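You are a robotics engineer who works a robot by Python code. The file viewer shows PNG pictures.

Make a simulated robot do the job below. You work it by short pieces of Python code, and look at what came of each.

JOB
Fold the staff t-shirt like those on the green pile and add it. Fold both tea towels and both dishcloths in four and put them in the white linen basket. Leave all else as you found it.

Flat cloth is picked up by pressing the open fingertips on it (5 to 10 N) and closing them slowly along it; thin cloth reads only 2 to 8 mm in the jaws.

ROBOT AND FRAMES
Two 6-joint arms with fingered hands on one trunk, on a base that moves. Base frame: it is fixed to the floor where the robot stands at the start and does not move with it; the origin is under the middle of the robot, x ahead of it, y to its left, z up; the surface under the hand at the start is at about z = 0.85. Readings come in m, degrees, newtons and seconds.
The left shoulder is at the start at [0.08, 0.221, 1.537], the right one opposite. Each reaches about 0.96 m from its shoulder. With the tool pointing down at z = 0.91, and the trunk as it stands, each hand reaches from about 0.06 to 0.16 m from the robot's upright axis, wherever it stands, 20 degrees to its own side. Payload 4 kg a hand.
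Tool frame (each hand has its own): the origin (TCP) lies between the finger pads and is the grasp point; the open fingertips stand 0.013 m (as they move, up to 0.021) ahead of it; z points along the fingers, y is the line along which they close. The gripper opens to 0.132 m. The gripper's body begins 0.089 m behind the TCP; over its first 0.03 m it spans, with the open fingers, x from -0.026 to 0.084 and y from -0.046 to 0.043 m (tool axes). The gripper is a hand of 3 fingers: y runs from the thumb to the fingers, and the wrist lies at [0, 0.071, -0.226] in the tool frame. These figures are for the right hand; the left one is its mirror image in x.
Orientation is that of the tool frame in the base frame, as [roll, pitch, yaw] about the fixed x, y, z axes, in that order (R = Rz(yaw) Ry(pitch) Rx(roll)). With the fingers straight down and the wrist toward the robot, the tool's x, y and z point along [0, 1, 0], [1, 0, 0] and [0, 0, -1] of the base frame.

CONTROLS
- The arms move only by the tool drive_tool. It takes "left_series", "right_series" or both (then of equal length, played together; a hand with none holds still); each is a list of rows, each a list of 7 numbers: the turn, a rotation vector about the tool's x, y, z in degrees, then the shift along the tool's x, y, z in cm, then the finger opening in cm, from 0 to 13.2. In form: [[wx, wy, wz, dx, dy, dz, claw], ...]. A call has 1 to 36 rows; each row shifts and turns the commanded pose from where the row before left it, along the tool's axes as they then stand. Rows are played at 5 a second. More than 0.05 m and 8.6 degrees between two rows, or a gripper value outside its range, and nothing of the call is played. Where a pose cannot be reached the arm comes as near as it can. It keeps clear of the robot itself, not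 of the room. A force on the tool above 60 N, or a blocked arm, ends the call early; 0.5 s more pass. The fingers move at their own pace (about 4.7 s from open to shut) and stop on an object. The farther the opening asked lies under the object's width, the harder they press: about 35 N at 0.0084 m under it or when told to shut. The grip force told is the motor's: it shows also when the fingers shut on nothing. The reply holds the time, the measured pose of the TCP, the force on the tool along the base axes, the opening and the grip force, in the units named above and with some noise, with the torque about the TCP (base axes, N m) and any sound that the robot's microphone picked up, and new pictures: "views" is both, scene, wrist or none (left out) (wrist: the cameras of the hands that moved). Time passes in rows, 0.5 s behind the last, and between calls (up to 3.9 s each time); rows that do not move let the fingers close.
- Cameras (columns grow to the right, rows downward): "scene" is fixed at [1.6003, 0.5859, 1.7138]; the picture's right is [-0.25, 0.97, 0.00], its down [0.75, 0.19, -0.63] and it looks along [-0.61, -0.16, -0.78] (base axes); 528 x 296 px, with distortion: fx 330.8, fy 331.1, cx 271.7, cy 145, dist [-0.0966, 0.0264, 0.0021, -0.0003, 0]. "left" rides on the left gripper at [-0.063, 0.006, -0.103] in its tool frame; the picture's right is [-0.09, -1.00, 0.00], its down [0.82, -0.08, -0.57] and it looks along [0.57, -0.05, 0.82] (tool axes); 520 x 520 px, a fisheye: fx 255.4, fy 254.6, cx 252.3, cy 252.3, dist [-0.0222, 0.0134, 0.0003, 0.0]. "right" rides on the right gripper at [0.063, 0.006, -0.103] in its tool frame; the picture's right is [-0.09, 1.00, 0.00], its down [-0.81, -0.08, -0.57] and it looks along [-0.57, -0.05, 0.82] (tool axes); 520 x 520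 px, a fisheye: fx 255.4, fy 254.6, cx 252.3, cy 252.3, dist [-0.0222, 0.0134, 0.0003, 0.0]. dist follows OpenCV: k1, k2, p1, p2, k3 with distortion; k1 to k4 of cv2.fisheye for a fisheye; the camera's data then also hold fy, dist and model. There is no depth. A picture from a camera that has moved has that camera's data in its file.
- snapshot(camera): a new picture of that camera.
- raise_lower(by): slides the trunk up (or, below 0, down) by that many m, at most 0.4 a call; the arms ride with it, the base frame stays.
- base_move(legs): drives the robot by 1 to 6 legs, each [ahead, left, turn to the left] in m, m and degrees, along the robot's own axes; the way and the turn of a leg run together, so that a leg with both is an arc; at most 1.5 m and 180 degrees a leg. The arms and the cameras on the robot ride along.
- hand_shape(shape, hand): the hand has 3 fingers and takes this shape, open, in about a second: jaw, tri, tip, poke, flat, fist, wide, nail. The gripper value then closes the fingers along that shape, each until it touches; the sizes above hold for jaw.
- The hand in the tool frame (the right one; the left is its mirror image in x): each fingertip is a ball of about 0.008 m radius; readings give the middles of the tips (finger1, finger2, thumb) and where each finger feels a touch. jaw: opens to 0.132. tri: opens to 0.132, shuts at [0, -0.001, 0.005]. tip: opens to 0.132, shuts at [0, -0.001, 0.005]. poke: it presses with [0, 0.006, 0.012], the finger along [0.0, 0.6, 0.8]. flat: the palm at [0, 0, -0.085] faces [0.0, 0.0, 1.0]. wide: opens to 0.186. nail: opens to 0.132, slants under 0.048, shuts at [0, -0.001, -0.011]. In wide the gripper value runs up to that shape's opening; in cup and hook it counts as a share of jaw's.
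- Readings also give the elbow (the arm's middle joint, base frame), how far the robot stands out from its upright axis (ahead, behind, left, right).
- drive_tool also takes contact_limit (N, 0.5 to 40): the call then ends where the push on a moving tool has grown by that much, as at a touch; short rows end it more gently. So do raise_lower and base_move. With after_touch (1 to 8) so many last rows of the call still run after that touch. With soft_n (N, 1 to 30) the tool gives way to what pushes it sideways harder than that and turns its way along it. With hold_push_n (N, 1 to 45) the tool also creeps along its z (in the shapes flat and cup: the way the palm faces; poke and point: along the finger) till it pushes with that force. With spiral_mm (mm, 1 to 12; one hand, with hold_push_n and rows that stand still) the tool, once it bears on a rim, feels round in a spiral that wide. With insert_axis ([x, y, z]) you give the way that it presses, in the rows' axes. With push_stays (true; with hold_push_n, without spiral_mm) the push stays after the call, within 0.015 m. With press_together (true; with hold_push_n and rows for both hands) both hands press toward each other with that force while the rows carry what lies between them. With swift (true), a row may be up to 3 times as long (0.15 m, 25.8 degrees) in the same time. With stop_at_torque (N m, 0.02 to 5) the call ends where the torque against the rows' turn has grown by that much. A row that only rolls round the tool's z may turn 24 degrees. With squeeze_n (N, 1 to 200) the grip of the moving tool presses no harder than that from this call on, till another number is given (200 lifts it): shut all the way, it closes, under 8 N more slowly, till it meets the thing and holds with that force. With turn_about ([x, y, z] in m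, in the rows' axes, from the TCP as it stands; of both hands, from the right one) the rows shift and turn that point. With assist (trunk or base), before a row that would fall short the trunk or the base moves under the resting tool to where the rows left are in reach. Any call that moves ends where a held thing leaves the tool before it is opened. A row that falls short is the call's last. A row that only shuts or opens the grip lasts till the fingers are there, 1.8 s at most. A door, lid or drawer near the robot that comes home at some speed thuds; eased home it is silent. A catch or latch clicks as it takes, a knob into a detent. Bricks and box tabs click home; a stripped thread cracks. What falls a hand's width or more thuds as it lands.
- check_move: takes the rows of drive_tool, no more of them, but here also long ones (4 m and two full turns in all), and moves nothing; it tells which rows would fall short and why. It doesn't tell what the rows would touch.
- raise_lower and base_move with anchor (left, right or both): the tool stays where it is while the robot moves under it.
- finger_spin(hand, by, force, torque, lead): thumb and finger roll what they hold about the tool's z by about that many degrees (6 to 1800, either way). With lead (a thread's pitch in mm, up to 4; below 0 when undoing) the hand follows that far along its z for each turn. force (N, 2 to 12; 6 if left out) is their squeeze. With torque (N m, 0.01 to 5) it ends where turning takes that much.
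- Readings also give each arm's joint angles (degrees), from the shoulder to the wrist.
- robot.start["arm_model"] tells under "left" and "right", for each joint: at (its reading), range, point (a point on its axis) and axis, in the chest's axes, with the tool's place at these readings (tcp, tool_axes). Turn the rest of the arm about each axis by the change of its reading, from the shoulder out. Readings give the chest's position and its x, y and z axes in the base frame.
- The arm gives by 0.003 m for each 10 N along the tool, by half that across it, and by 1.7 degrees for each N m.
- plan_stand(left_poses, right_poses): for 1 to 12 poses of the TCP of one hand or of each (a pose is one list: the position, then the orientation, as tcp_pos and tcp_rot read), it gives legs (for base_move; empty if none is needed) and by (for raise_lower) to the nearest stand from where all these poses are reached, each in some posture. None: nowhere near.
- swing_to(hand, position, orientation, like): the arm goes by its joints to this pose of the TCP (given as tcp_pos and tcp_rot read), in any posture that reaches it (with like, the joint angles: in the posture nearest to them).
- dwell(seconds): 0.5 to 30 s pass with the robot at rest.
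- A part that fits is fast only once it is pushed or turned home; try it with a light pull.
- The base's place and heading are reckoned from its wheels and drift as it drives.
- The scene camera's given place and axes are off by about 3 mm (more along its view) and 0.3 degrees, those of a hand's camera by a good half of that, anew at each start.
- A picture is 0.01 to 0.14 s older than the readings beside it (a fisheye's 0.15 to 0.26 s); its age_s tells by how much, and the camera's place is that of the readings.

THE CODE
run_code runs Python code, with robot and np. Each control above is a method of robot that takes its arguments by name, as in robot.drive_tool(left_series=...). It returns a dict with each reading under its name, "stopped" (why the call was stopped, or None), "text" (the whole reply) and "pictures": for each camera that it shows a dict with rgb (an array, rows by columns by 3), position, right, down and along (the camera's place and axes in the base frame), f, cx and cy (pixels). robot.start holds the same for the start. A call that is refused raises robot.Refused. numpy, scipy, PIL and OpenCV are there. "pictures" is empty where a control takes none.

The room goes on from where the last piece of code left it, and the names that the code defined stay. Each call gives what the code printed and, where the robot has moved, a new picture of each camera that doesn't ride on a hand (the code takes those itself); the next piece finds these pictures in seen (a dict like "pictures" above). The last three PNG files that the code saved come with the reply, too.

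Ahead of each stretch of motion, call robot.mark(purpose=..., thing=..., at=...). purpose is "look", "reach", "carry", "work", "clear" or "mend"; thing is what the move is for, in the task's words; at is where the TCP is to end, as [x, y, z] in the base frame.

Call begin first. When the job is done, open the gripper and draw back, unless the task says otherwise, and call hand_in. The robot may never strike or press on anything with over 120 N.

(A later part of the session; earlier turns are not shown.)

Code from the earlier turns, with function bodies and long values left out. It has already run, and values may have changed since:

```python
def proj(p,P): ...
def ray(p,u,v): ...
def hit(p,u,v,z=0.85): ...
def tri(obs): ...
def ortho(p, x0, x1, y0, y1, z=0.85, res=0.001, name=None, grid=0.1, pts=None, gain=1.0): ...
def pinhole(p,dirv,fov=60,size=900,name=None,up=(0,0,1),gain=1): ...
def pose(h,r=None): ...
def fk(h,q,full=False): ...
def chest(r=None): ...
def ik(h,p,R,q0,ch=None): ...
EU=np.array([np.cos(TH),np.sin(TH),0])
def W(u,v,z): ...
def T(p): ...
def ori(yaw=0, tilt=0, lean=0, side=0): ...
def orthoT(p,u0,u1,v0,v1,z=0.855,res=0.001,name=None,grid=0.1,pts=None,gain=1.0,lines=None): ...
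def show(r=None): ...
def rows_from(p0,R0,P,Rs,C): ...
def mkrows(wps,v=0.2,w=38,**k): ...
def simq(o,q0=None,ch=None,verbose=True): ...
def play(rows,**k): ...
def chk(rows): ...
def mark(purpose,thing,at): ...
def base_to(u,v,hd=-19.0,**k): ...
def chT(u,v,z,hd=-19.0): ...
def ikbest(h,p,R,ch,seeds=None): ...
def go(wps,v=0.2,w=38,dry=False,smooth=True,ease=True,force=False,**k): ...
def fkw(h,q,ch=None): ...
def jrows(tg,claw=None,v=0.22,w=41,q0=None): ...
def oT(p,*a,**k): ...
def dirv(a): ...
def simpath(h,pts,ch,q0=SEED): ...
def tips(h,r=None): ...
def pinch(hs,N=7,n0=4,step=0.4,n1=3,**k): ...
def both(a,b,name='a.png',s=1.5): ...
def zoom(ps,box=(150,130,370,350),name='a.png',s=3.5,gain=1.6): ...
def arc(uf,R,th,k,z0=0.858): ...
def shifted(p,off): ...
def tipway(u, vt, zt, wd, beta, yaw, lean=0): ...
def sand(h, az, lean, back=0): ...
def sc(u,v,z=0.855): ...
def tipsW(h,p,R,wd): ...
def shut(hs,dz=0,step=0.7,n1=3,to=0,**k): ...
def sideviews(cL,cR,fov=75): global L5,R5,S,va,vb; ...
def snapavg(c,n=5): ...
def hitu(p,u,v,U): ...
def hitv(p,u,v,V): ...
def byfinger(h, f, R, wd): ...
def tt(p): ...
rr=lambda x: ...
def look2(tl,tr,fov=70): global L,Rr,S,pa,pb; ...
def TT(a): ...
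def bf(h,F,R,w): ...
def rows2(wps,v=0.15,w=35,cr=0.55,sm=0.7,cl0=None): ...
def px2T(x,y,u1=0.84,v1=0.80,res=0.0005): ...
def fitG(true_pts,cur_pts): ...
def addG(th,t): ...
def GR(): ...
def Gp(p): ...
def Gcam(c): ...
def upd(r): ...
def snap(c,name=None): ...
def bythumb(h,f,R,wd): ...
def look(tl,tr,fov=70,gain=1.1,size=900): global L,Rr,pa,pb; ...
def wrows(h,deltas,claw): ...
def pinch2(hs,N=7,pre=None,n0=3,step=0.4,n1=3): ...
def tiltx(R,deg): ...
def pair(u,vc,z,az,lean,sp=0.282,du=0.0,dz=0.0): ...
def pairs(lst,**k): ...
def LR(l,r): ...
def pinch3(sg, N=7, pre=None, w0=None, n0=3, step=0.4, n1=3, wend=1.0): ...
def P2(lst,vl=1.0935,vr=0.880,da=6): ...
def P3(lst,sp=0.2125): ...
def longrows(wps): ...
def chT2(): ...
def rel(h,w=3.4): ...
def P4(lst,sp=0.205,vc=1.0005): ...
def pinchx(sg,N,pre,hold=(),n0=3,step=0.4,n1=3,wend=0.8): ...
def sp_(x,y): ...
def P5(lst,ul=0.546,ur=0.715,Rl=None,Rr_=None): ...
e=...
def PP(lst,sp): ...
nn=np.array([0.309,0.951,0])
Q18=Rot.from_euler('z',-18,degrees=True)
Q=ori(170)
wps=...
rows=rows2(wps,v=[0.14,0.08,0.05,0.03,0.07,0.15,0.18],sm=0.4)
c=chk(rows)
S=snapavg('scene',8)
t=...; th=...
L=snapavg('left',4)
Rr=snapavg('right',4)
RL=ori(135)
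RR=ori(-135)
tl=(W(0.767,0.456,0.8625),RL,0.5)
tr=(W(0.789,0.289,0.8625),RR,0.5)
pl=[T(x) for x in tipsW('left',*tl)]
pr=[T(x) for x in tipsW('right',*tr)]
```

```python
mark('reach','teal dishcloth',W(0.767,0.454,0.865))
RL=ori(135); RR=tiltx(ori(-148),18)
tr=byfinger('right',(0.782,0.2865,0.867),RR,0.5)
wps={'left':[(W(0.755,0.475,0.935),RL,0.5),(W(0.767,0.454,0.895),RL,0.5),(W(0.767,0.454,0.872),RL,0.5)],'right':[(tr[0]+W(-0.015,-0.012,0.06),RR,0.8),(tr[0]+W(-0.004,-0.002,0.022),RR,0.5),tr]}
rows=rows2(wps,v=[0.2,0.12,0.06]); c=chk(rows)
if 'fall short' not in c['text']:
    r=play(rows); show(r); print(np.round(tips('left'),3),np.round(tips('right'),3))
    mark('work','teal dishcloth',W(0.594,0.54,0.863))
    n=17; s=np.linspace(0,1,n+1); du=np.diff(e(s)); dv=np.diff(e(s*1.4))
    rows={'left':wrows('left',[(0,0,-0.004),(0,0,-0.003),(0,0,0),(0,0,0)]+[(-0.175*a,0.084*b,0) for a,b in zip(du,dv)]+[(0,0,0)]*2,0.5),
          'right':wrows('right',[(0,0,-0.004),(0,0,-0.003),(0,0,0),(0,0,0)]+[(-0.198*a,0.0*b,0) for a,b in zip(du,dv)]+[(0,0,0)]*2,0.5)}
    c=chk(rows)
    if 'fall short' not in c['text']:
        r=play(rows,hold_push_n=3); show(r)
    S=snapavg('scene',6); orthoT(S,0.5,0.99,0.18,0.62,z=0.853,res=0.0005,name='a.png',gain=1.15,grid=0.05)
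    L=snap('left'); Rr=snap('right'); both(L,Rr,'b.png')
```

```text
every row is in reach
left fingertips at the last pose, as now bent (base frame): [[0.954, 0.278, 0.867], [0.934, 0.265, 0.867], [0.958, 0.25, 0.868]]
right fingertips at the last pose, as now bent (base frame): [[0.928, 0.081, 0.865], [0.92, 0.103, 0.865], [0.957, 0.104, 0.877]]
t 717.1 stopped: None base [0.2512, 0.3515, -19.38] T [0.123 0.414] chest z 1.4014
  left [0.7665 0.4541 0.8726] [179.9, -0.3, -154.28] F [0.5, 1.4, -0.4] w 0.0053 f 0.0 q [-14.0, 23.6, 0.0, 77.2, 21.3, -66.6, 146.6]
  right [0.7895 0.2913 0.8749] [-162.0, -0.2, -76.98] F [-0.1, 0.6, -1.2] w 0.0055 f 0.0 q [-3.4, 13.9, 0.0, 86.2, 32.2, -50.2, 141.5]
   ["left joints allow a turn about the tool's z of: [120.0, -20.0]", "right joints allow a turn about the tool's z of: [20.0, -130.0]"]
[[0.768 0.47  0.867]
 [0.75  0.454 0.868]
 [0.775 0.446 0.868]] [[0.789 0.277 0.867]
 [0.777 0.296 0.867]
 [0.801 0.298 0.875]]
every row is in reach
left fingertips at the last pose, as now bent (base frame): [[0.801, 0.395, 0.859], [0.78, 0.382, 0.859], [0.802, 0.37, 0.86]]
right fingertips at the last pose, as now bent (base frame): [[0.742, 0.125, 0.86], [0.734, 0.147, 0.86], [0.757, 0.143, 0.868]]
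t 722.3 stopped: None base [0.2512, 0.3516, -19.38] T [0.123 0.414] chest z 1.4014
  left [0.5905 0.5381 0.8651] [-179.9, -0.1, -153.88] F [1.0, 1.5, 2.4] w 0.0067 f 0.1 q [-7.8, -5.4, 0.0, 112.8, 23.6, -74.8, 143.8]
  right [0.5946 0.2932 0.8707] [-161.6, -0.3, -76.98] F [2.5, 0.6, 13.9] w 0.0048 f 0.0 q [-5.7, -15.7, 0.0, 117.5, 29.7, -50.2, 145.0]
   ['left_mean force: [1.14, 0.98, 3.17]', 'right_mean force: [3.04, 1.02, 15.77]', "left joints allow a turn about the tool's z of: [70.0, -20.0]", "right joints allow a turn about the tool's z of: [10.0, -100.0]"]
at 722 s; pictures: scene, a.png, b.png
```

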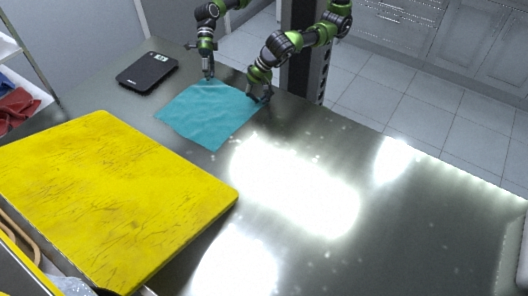

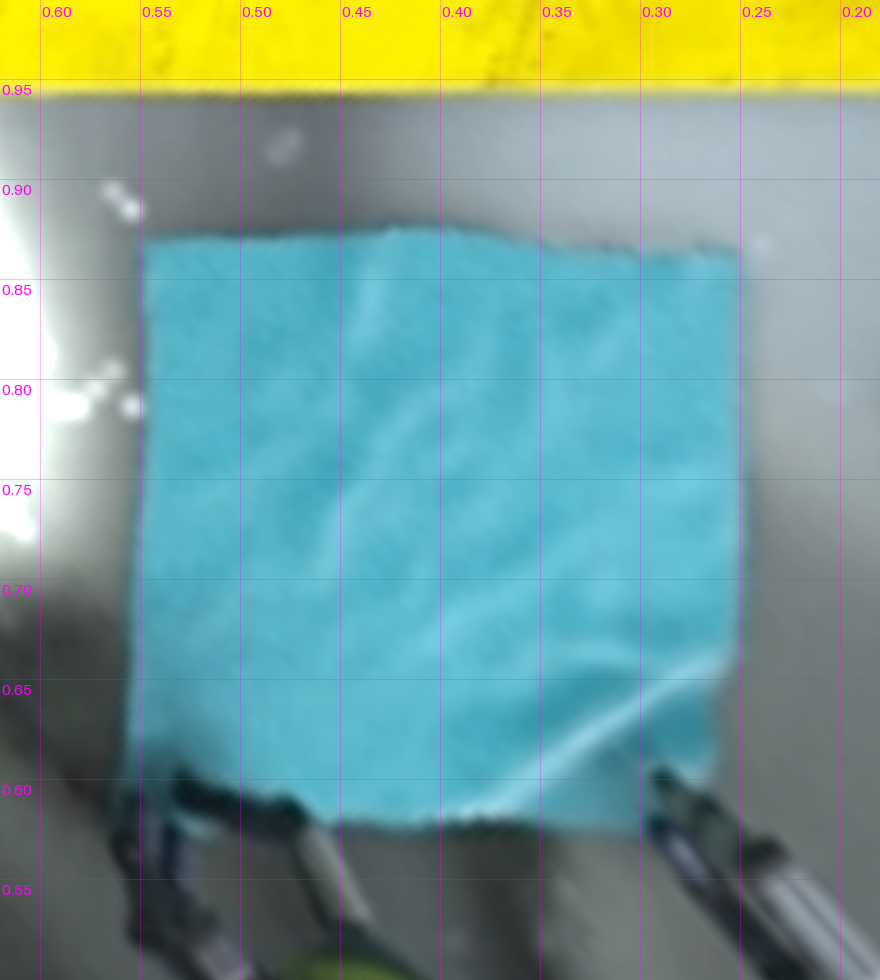

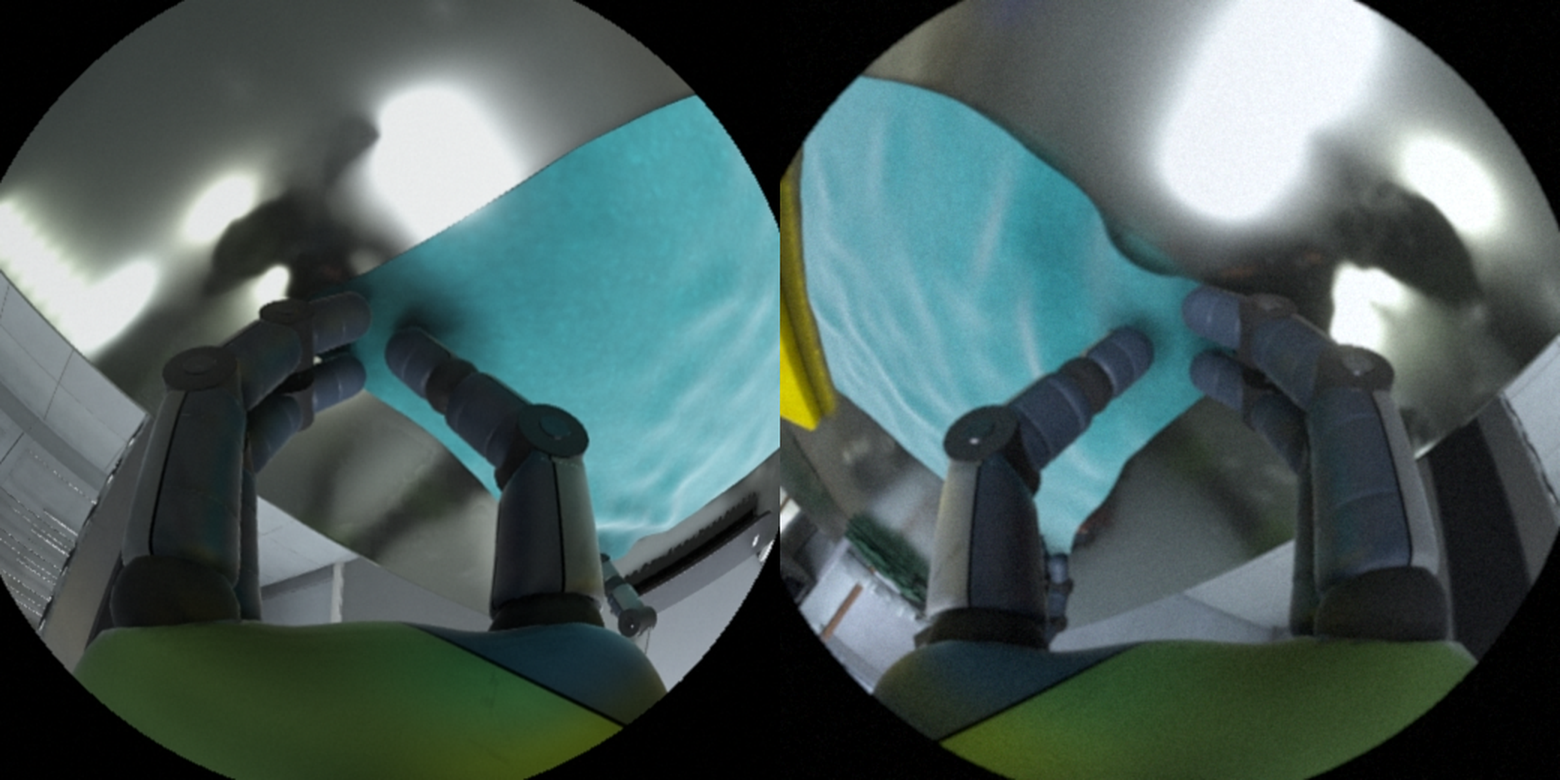

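```python
mark('reach','teal dishcloth',W(0.609,0.403,0.862))
pl=T(pose('left')[0]); pr=T(pose('right')[0])
RL=tiltx(ori(90,0,1),-1); RR=tiltx(ori(-90,0,3),-1)
wps={'left':[(W(pl[0],pl[1],0.89),ori(133),1.0),(W(0.595,0.49,0.925),ori(112),3.0),(W(0.608,0.412,0.915),ori(93),4.6),(W(0.609,0.403,0.89),RL,4.6)],
     'right':[(W(pr[0],pr[1],0.90),tiltx(ori(-145),14),1.0),(W(0.72,0.30,0.94),ori(-118),3.0),(W(0.83,0.39,0.92),ori(-95,0,3),4.6),(W(0.841,0.40,0.895),RR,4.6)]}
rows=rows2(wps,v=[0.08,0.17,0.17,0.08]); c=chk(rows)
if 'fall short' not in c['text']:
    r=play(rows); show(r)
    L=snapavg('left',2); Rr=snapavg('right',2)
    orthoT(L,0.5,0.92,0.19,0.61,z=0.853,res=0.0006,name='a.png',gain=1.3,grid=0.05)
    orthoT(Rr,0.5,0.92,0.19,0.61,z=0.853,res=0.0006,name='b.png',gain=1.1,grid=0.05)
```

```text
every row is in reach
left fingertips at the last pose, as now bent (base frame): [[0.8, 0.252, 0.884], [0.776, 0.256, 0.883], [0.783, 0.232, 0.884]]
right fingertips at the last pose, as now bent (base frame): [[1.019, 0.175, 0.879], [0.995, 0.179, 0.878], [1.013, 0.203, 0.881]]
t 726.2 stopped: None base [0.2512, 0.3515, -19.38] T [0.123 0.414] chest z 1.4014
  left [0.6098 0.4025 0.8886] [179.0, 1.0, 161.02] F [-0.1, 0.9, 1.5] w 0.0446 f 0.0 q [-22.3, 9.3, 0.0, 100.4, 35.1, -91.1, 118.8]
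  right [0.8403 0.3994 0.8848] [179.1, -2.6, -19.08] F [0.1, -0.2, -0.7] w 0.0434 f 0.0 q [-12.8, 47.7, 0.0, 37.9, 38.6, -76.6, 95.3]
   ["left joints allow a turn about the tool's z of: [40.0, -50.0]", "right joints allow a turn about the tool's z of: [60.0, -10.0]"]
at 726 s; pictures: scene, a.png, b.png
```

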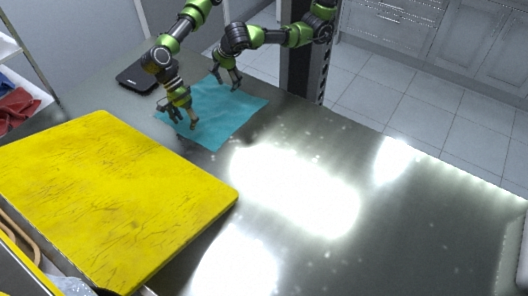

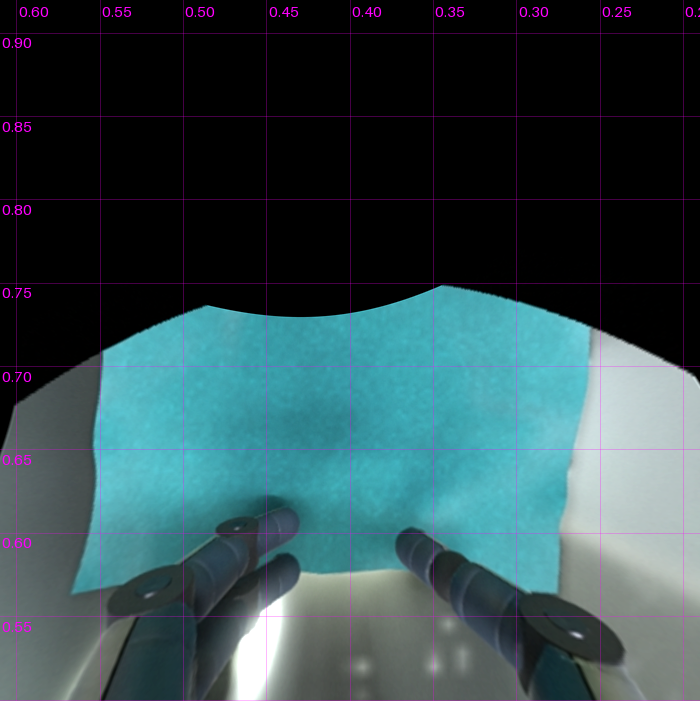

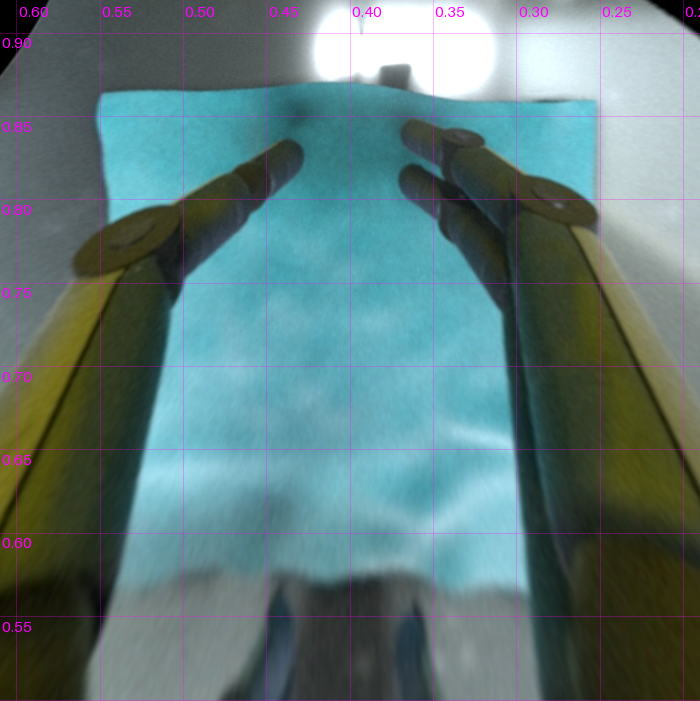

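```python
RL=tiltx(ori(88,0,1),-1); RR=tiltx(ori(-92,0,3),-1)
wps={'left':[(W(0.607,0.4135,0.872),RL,4.8)],'right':[(W(0.836,0.401,0.872),RR,4.8)]}
rows=rows2(wps,v=0.05); c=chk({h:rows[h]+[[0,0,0,0,0,1.2,4.6]] for h in rows})
if 'fall short' not in c['text']:
    r=play(rows); show(r); print(np.round(tips('left'),3),np.round(tips('right'),3))
    r=pinch3({'left':-1,'right':+1},N=8)
    look((0.61,0.395,0.86),(0.84,0.382,0.86),fov=65,gain=1.3)
```

```text
every row is in reach
left fingertips at the last pose, as now bent (base frame): [[0.805, 0.283, 0.856], [0.782, 0.287, 0.855], [0.778, 0.224, 0.855]]
right fingertips at the last pose, as now bent (base frame): [[1.011, 0.161, 0.856], [0.988, 0.168, 0.855], [1.015, 0.225, 0.855]]
t 727.6 stopped: None base [0.2513, 0.3516, -19.38] T [0.123 0.414] chest z 1.4014
  left [0.6066 0.414  0.8718] [179.0, 0.8, 159.12] F [-0.1, 0.8, 1.0] w 0.0473 f 0.0 q [-20.9, 8.1, 0.0, 99.0, 36.1, -91.0, 114.9]
  right [0.8357 0.4013 0.8728] [179.0, -3.0, -20.88] F [0.2, -0.5, 0.3] w 0.0456 f 0.1 q [-13.2, 46.0, 0.0, 39.2, 38.3, -74.5, 96.6]
   ["left joints allow a turn about the tool's z of: [40.0, -50.0]", "right joints allow a turn about the tool's z of: [60.0, -10.0]"]
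[[0.62  0.445 0.866]
 [0.596 0.447 0.867]
 [0.606 0.381 0.867]] [[0.847 0.369 0.868]
 [0.823 0.371 0.867]
 [0.837 0.434 0.867]]
t 732.1 stopped: None base [0.2512, 0.3516, -19.38] T [0.123 0.414] chest z 1.4014
  left [0.6066 0.3956 0.8619] [179.1, 0.9, 159.12] F [0.6, 2.0, 7.0] w 0.0113 f 35.6 q [-23.1, 9.0, 0.0, 96.1, 35.6, -88.1, 115.5]
  right [0.8366 0.3824 0.8612] [179.0, -3.0, -20.88] F [-0.7, 0.4, 6.9] w 0.0122 f 34.8 q [-11.4, 46.3, 0.0, 36.5, 39.0, -73.8, 93.7]
   ['left_mean force: [0.65, 2.22, 8.34]', 'right_mean force: [-0.2, 0.32, 8.52]', "left joints allow a turn about the tool's z of: [40.0, -50.0]", "right joints allow a turn about the tool's z of: [60.0, -10.0]"]
at 732 s; pictures: scene, a.png, b.png
```

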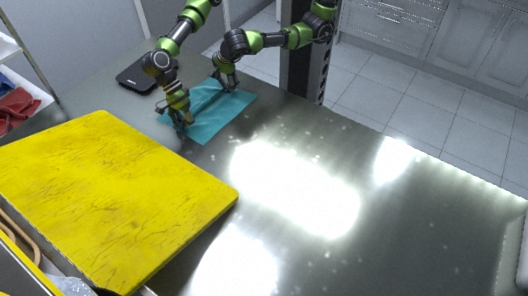

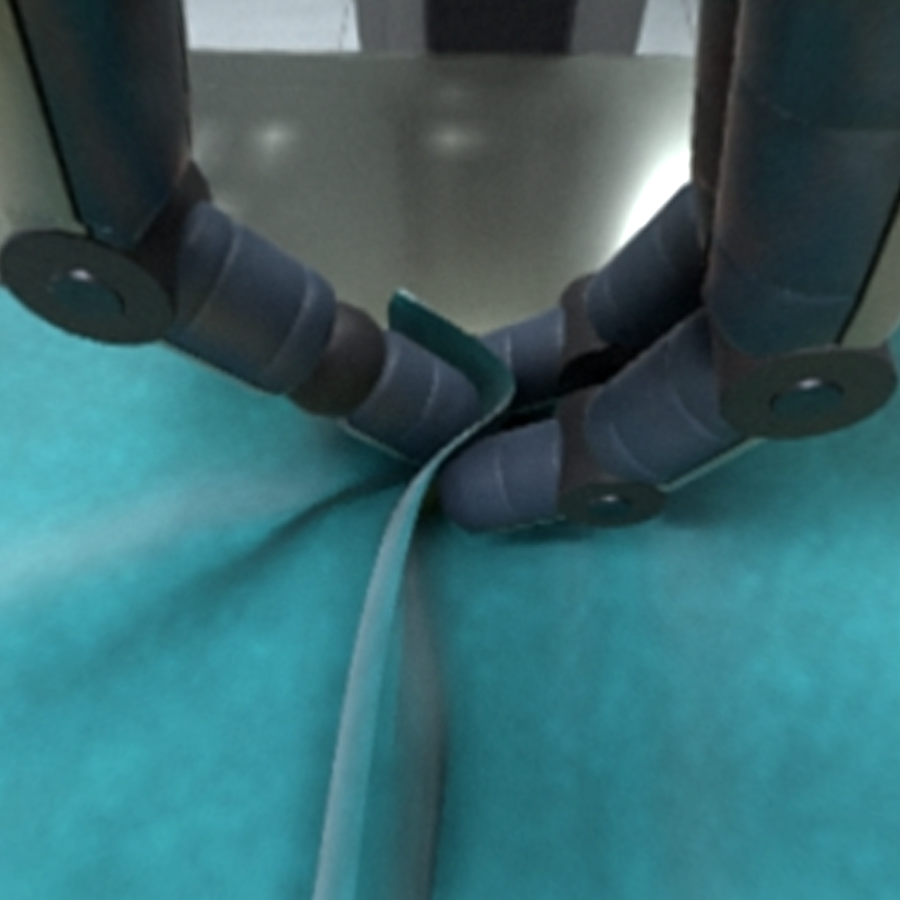

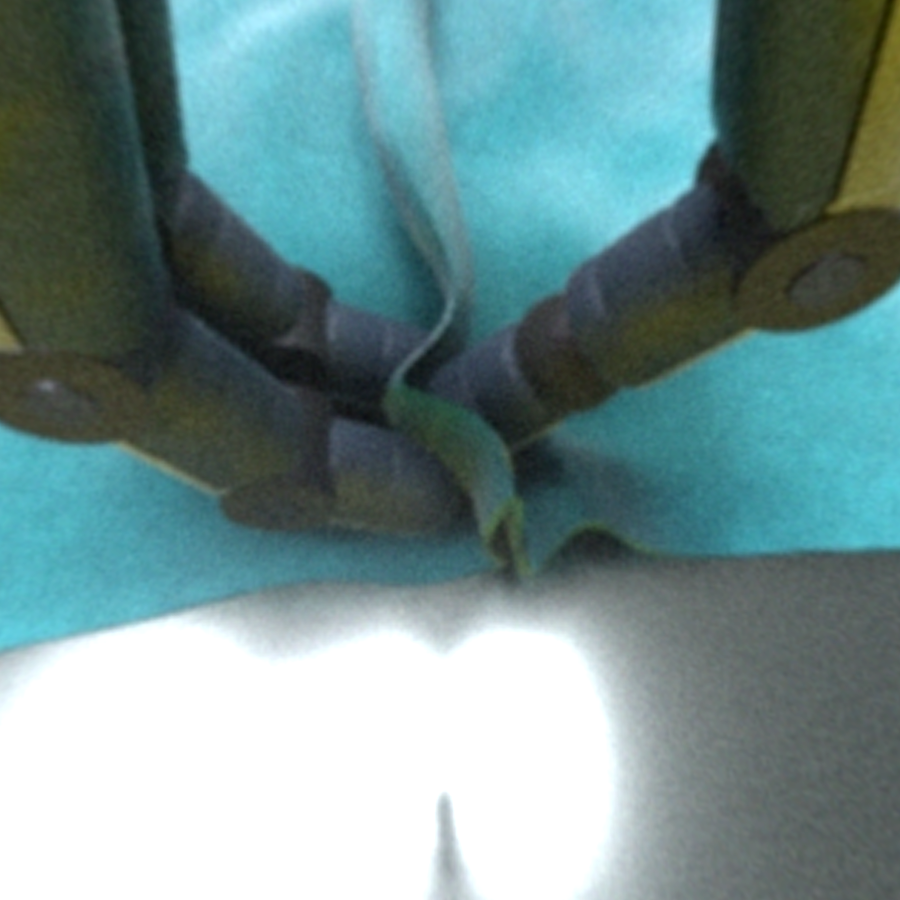

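```python
mark('work','teal dishcloth',W(0.585,0.43,1.02))
w_=PP([(0.7216,0.389,0.885,-3.3,1,3),(0.70,0.412,1.02,-8,8,5)],0.231)
rows=rows2(w_,v=[0.07,0.12]); c=chk(rows)
if 'fall short' not in c['text']:
    r=play(rows); show(r)
    look((0.62,0.425,0.95),(0.83,0.395,0.95),fov=85,gain=1.3)
    S=snapavg('scene',4); pc=pinhole(S,W(0.70,0.41,0.94)-np.array(S['position']),fov=20,size=900,name='c.png',gain=1.4)
```

```text
every row is in reach
left fingertips at the last pose, as now bent (base frame): [[0.781, 0.274, 1.017], [0.759, 0.283, 1.013], [0.766, 0.269, 1.019]]
right fingertips at the last pose, as now bent (base frame): [[0.993, 0.184, 1.016], [0.97, 0.192, 1.015], [0.985, 0.198, 1.018]]
t 734.3 stopped: None base [0.2512, 0.3516, -19.38] T [0.123 0.414] chest z 1.4014
  left [0.5853 0.4278 1.0172] [179.7, 7.9, 152.82] F [0.0, 1.0, 1.0] w 0.0103 f 35.4 q [-20.3, 10.4, 0.0, 122.1, 39.6, -109.6, 121.0]
  right [0.813  0.3953 1.0174] [-179.8, -4.9, -26.98] F [-0.3, 0.4, -0.6] w 0.0115 f 35.1 q [-13.2, 39.6, 0.0, 74.9, 35.5, -92.8, 117.8]
   ["left joints allow a turn about the tool's z of: [10.0, -60.0]", "right joints allow a turn about the tool's z of: [50.0, -40.0]"]
at 736 s; pictures: scene, a.png, b.png, c.png
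```

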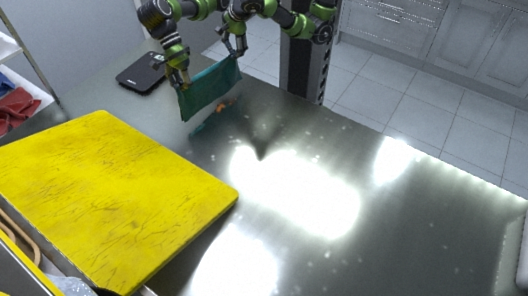

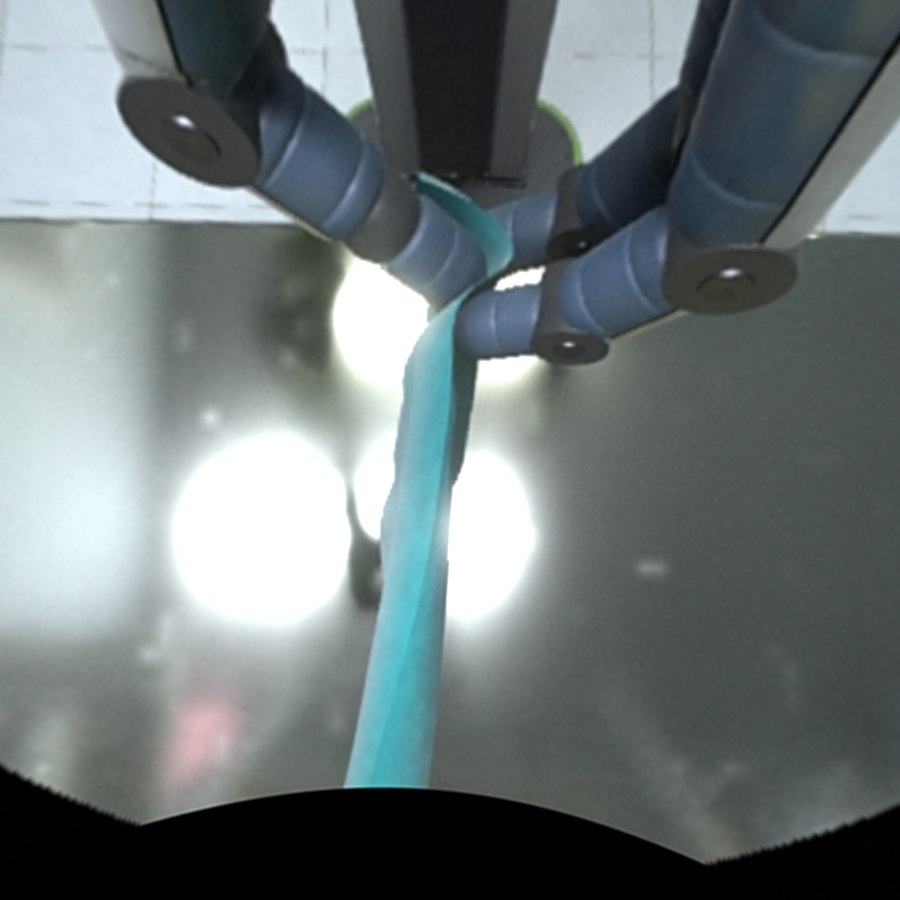

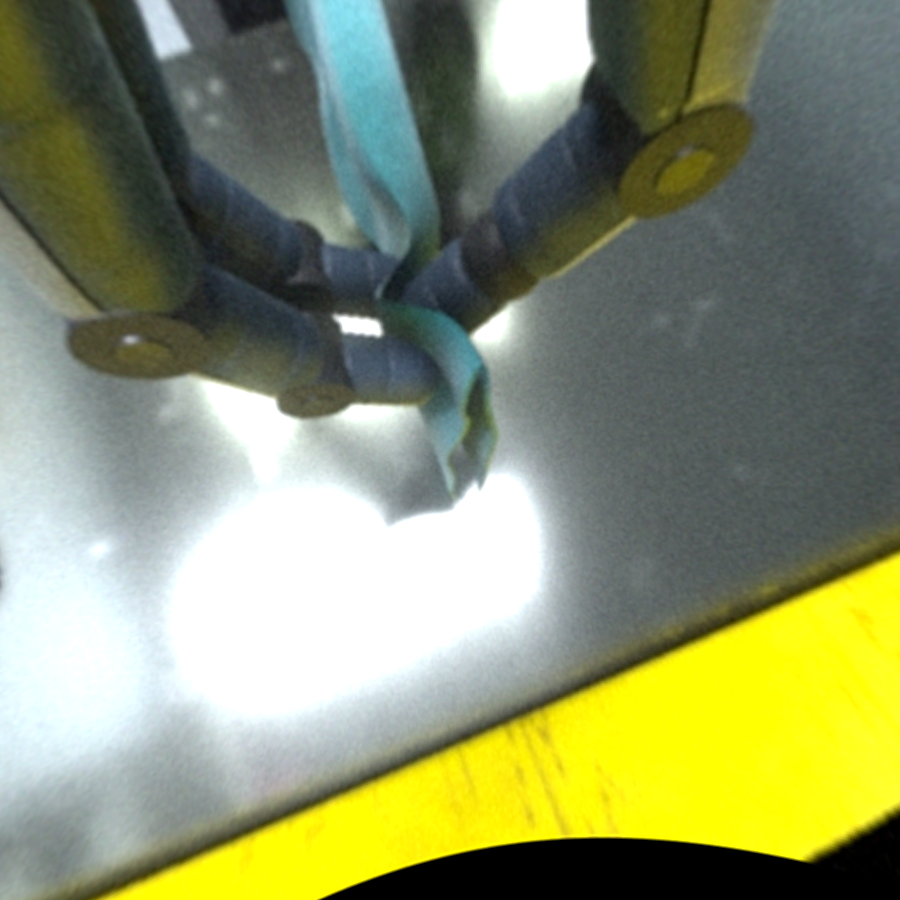

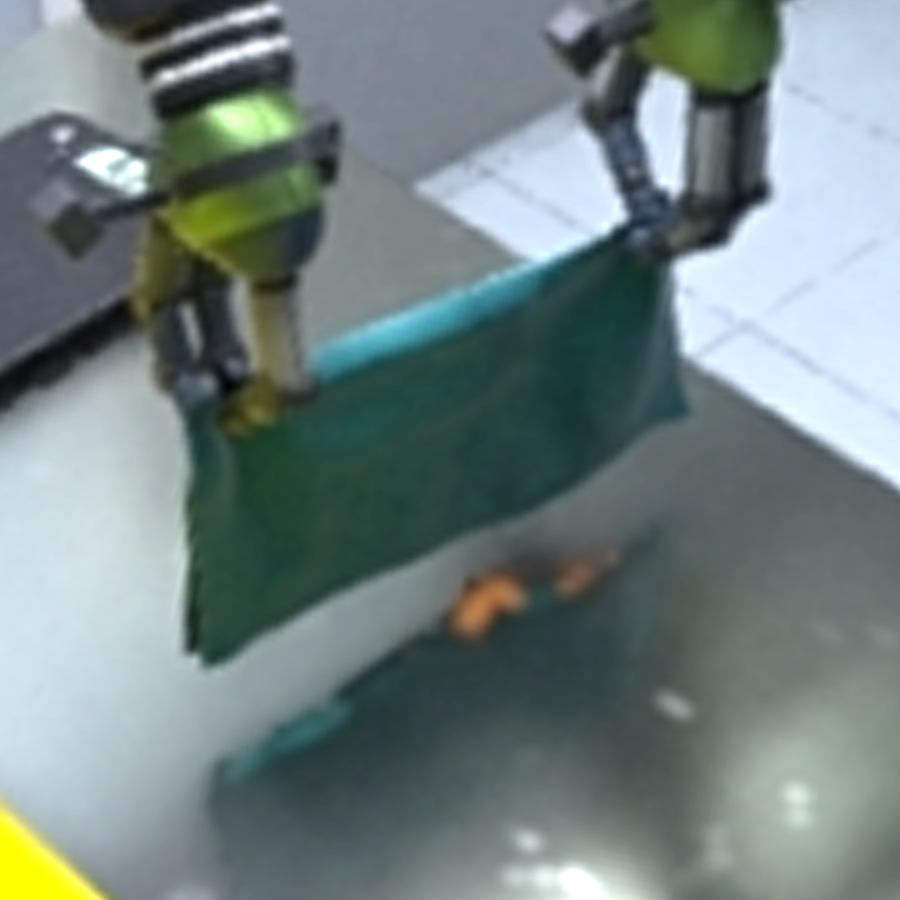

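```python
mark('work','teal dishcloth',W(0.605,0.632,0.875))
D=-0.234
w_=PP([(0.696,0.683+D,0.988,-13,12,8),(0.701,0.745+D,0.955,-17,13,10),(0.709,0.80+D,0.903,-18,13,11),(0.716,0.832+D,0.877,-18,13,12)],0.231)
rows=rows2(w_,v=[0.09,0.10,0.10,0.07]); c=chk(rows)
if 'fall short' not in c['text']:
    r=play(rows); show(r)
    L=snap('left'); Rr=snap('right'); both(L,Rr,'a.png')
    mark('reach','teal dishcloth',W(0.70,0.56,0.93))
    pl=T(pose('left')[0]); pr=T(pose('right')[0])
    wps={'left':[(W(*(pl+0.011*nn)),Q18*ori(90,0,15),3.2),(W(*(pl+0.014*nn+[0,0,0.024])),Q18*ori(97,0,15),3.8),(W(0.64,0.85+D,0.94),ori(115,0,8),5.7),(W(0.703,0.79+D,0.93),ori(161),5.7)],
     'right':[(W(*(pr+0.009*nn)),Q18*ori(-90,0,14),3.2),(W(*(pr+0.009*nn+[0,0,0.027])),Q18*ori(-90,0,14),3.2),(W(0.79,0.66+D,0.98),ori(-115,0,8),3.2),(W(0.68,0.44+D,1.05),ori(-130),3.2)]}
    rows=rows2(wps,v=[0.04,0.07,0.18,0.19],cl0={'left':1.0,'right':1.0}); c=chk(rows)
    if 'fall short' not in c['text']:
        r=play(rows); show(r)
        L=snapavg('left',3); S=snapavg('scene',4)
        orthoT(L,0.5,0.92,0.36,0.72,z=0.856,res=0.0005,name='b.png',gain=1.3,grid=0.05)
        orthoT(S,0.5,0.92,0.36,0.72,z=0.856,res=0.0005,name='c.png',gain=1.15,grid=0.05)
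```

```text
every row is in reach
left fingertips at the last pose, as now bent (base frame): [[0.845, 0.468, 0.878], [0.825, 0.481, 0.872], [0.829, 0.466, 0.879]]
right fingertips at the last pose, as now bent (base frame): [[1.039, 0.342, 0.877], [1.018, 0.354, 0.873], [1.033, 0.358, 0.878]]
t 740.5 stopped: None base [0.2513, 0.3516, -19.38] T [0.123 0.414] chest z 1.4014
  left [0.6067 0.6327 0.8768] [-179.9, 13.2, 142.82] F [0.7, 1.0, 1.2] w 0.0101 f 35.2 q [12.3, 1.1, 0.0, 107.1, 44.5, -113.2, 71.5]
  right [0.8267 0.5622 0.8756] [179.9, -11.9, -36.98] F [0.0, 0.7, 0.3] w 0.0089 f 35.2 q [-29.8, 48.4, 0.0, 34.1, 25.5, -47.6, 121.5]
   ["left joints allow a turn about the tool's z of: [0.0, -100.0]", "right joints allow a turn about the tool's z of: [30.0, -10.0]"]
every row is in reach
left fingertips at the last pose, as now bent (base frame): [[0.911, 0.387, 0.928], [0.898, 0.367, 0.928], [0.913, 0.372, 0.932]]
right fingertips at the last pose, as now bent (base frame): [[0.815, 0.024, 1.049], [0.8, 0.043, 1.049], [0.816, 0.04, 1.052]]
t 745.5 stopped: None base [0.2512, 0.3515, -19.38] T [0.123 0.414] chest z 1.4014
  left [0.7032 0.556  0.9302] [-179.9, 0.1, -127.78] F [0.8, 1.3, -0.9] w 0.0557 f 0.1 q [-7.2, 11.1, 0.0, 104.9, 7.3, -76.5, 169.6]
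  right [0.6786 0.2057 1.0506] [-179.9, 0.0, -59.08] F [0.1, 0.0, -0.2] w 0.0317 f 0.0 q [5.4, 19.9, 0.0, 115.3, 33.7, -106.5, 142.6]
   ["left joints allow a turn about the tool's z of: [80.0, 0.0]", "right joints allow a turn about the tool's z of: [30.0, -20.0]"]
at 746 s; pictures: scene, a.png, b.png, c.png
```

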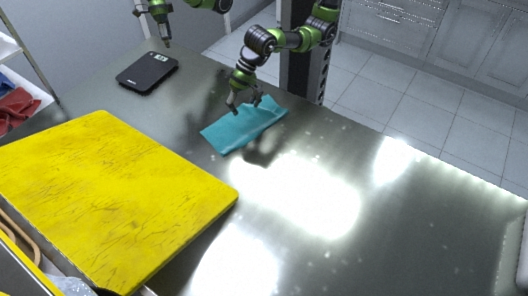

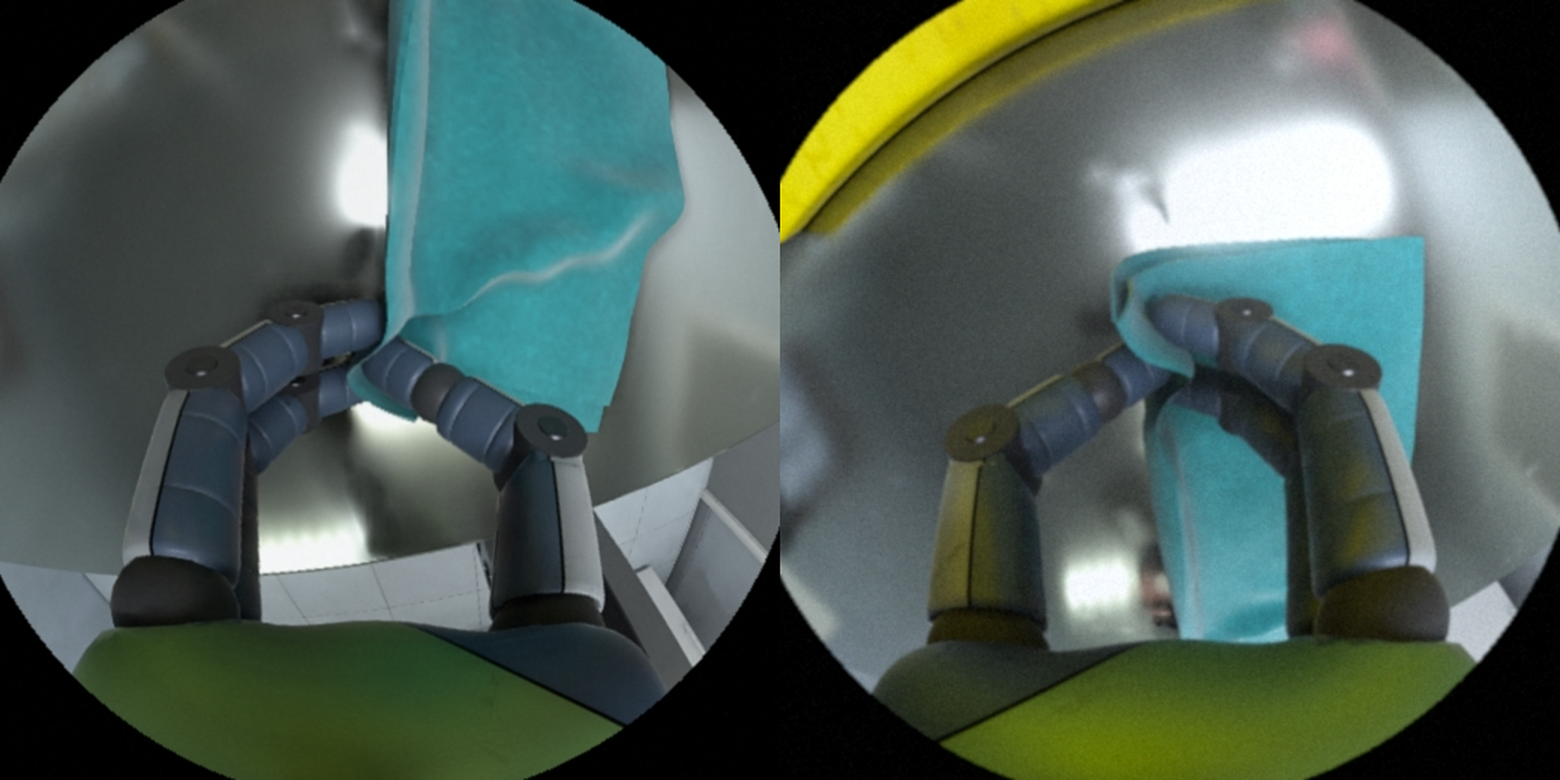

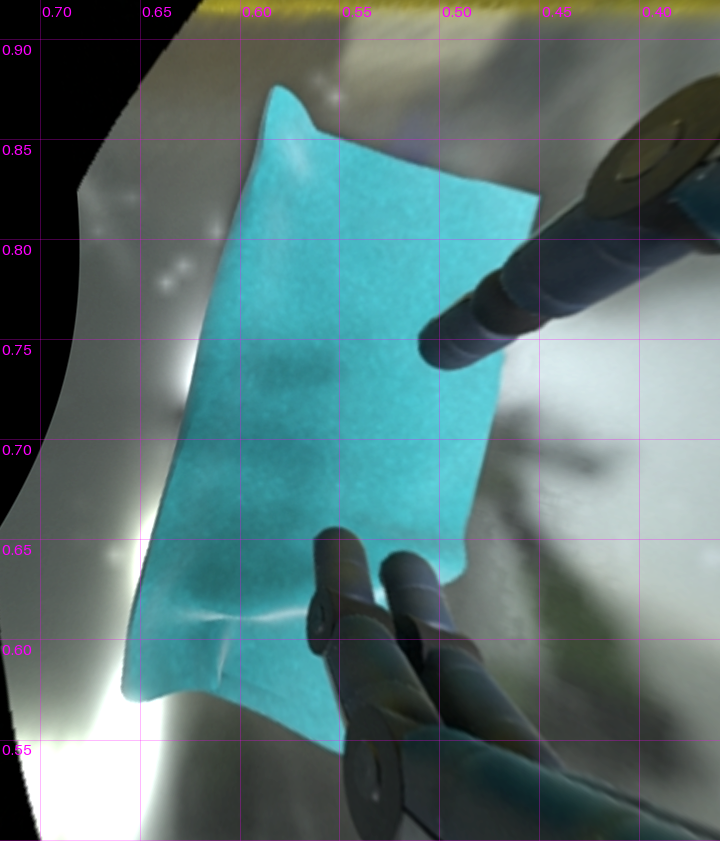

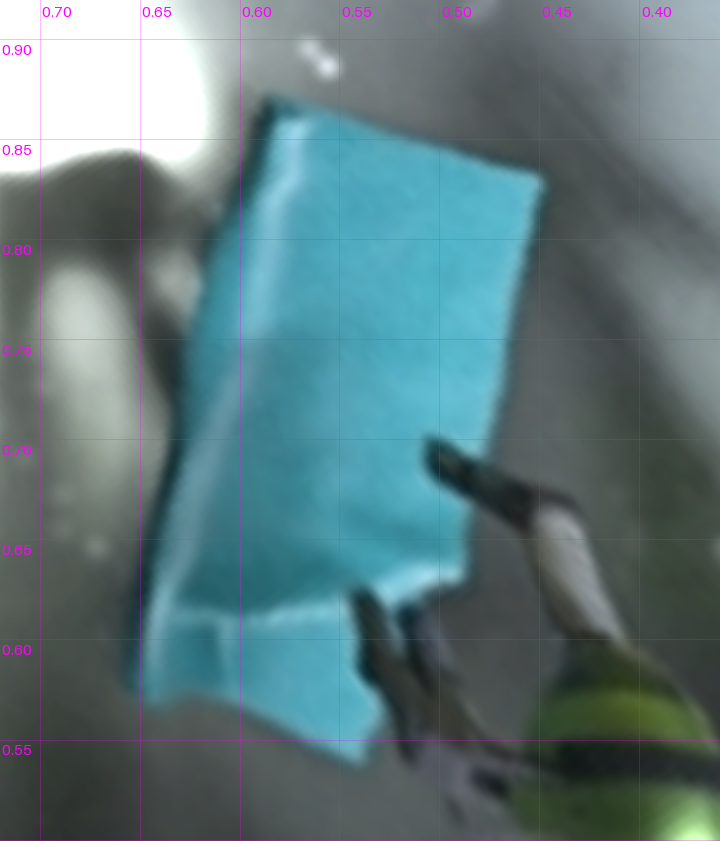

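```python
RL=tiltx(ori(164),-1)
wps={'left':[(W(0.701,0.556,0.895),tiltx(ori(163),-1),5.7),(W(0.7005,0.5565,0.875),RL,5.7)]}
rows=rows2(wps,v=[0.12,0.06]); c=chk(rows)
if 'fall short' not in c['text']:
    r=play(rows); show(r); print(np.round(tips('left'),3))
    r=pinch3({'left':0},N=8,pre={'left':(0,0,-0.005)})
    L=snap('left'); pa=pinhole(L,W(0.70,0.565,0.86)-np.array(L['position']),fov=80,size=900,name='a.png',gain=1.3)
    S=snapavg('scene',4); orthoT(S,0.5,0.92,0.36,0.72,z=0.856,res=0.0005,name='c.png',gain=1.15,grid=0.05)
```

```text
every row is in reach
left fingertips at the last pose, as now bent (base frame): [[0.881, 0.403, 0.869], [0.87, 0.382, 0.869], [0.94, 0.358, 0.869]]
t 747.0 stopped: None base [0.2513, 0.3516, -19.38] T [0.123 0.414] chest z 1.4014
  left [0.6999 0.5566 0.8748] [178.9, 0.0, -125.08] F [0.9, 1.0, -0.7] w 0.0557 f 0.0 q [-7.7, 9.1, 0.0, 98.3, 5.5, -68.7, 171.7]
  right [0.6786 0.2057 1.0505] [-179.9, 0.0, -59.08] F [0.0, -0.1, 0.0] w 0.0317 f 0.1 q [5.4, 19.9, 0.0, 115.3, 33.7, -106.5, 142.6]
   ["left joints allow a turn about the tool's z of: [100.0, 0.0]"]
[[0.669 0.578 0.87 ]
 [0.661 0.555 0.869]
 [0.735 0.546 0.87 ]]
t 755.4 stopped: None base [0.2512, 0.3516, -19.38] T [0.123 0.414] chest z 1.4015
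  left [0.7005 0.5564 0.8629] [179.0, 0.0, -125.08] F [1.0, 1.8, 8.1] w 0.0103 f 35.1 q [-7.7, 8.9, 0.0, 96.3, 5.6, -66.5, 171.5]
  right [0.6782 0.206  1.0511] [-179.9, 0.0, -59.08] F [-0.1, 0.3, -0.4] w 0.0317 f 0.0 q [5.3, 20.0, 0.0, 115.1, 33.6, -106.4, 142.6]
   ['left_mean force: [0.7, 1.55, 7.8]', 'right_mean force: [-0.1, 0.43, -0.23]', "left joints allow a turn about the tool's z of: [100.0, 0.0]"]
at 755 s; pictures: scene, a.png, c.png
```

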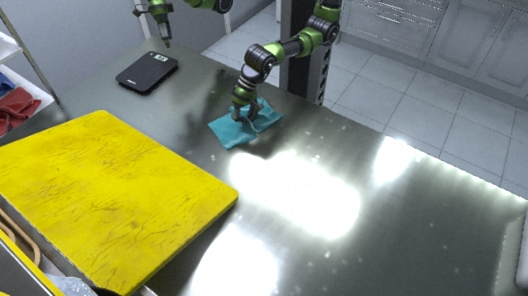

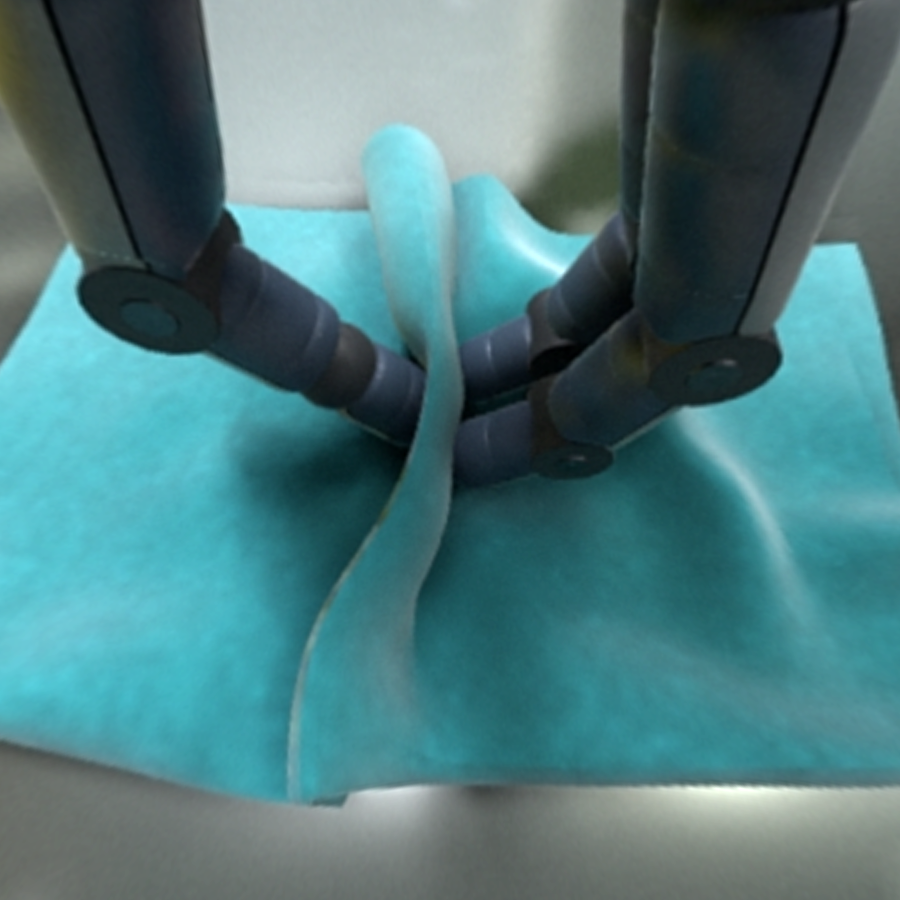

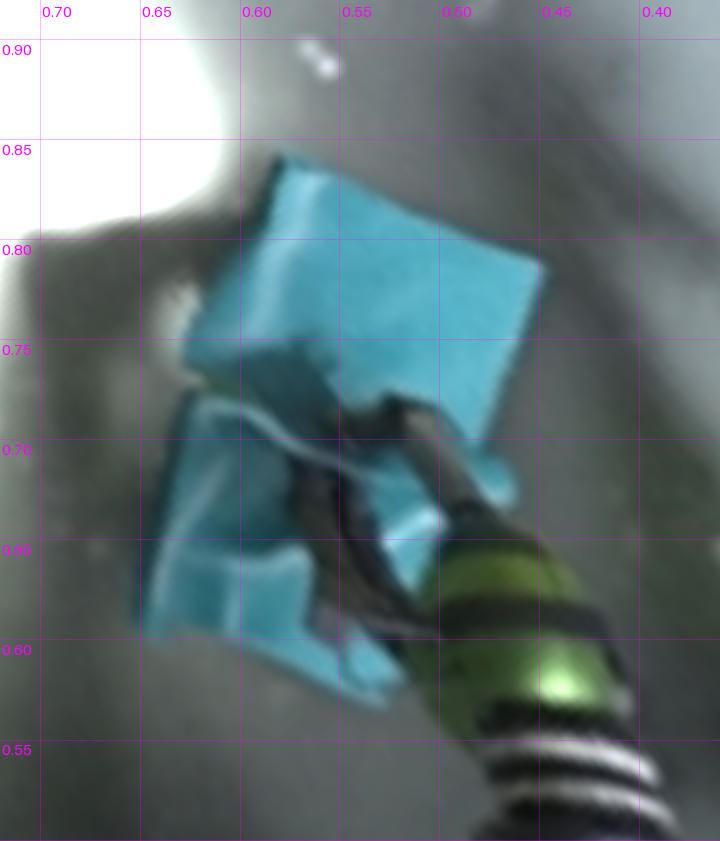

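```python
mark('carry','teal dishcloth',W(0.76,0.70,1.135))
wps={'left':[(W(0.7005,0.5565,0.89),ori(162),0),(W(0.703,0.56,0.97),ori(159),0),(W(0.715,0.59,1.05),ori(158,0,3),0),(W(0.765,0.70,1.135),ori(166,0,8),0)]}
rows=rows2(wps,v=[0.07,0.11,0.12,0.12]); c=chk(rows)
if 'fall short' not in c['text']:
    r=play(rows); show(r)
    L=snap('left'); pa=pinhole(L,W(0.765,0.70,1.05)-np.array(L['position']),fov=70,size=800,name='a.png',gain=1.3,up=EU)
    S=snapavg('scene',3); pc=pinhole(S,W(0.765,0.70,1.06)-np.array(S['position']),fov=18,size=900,name='c.png',gain=1.5)
```

```text
every row is in reach
left fingertips at the last pose, as now bent (base frame): [[0.998, 0.517, 1.127], [0.988, 0.495, 1.126], [1.008, 0.498, 1.131]]
t 759.3 stopped: None base [0.2513, 0.3515, -19.38] T [0.123 0.414] chest z 1.4014
  left [0.7654 0.7006 1.131 ] [-172.4, 1.7, -122.88] F [1.2, 1.1, -1.6] w 0.0101 f 35.0 q [10.4, 31.2, 0.0, 110.8, 16.4, -96.3, 164.0]
  right [0.679  0.2068 1.0508] [-179.9, 0.0, -59.08] F [0.1, 0.4, -0.7] w 0.0317 f 0.0 q [5.3, 19.9, 0.0, 115.3, 33.7, -106.5, 142.6]
   ["left joints allow a turn about the tool's z of: [50.0, -10.0]"]
at 760 s; pictures: scene, a.png, c.png
```

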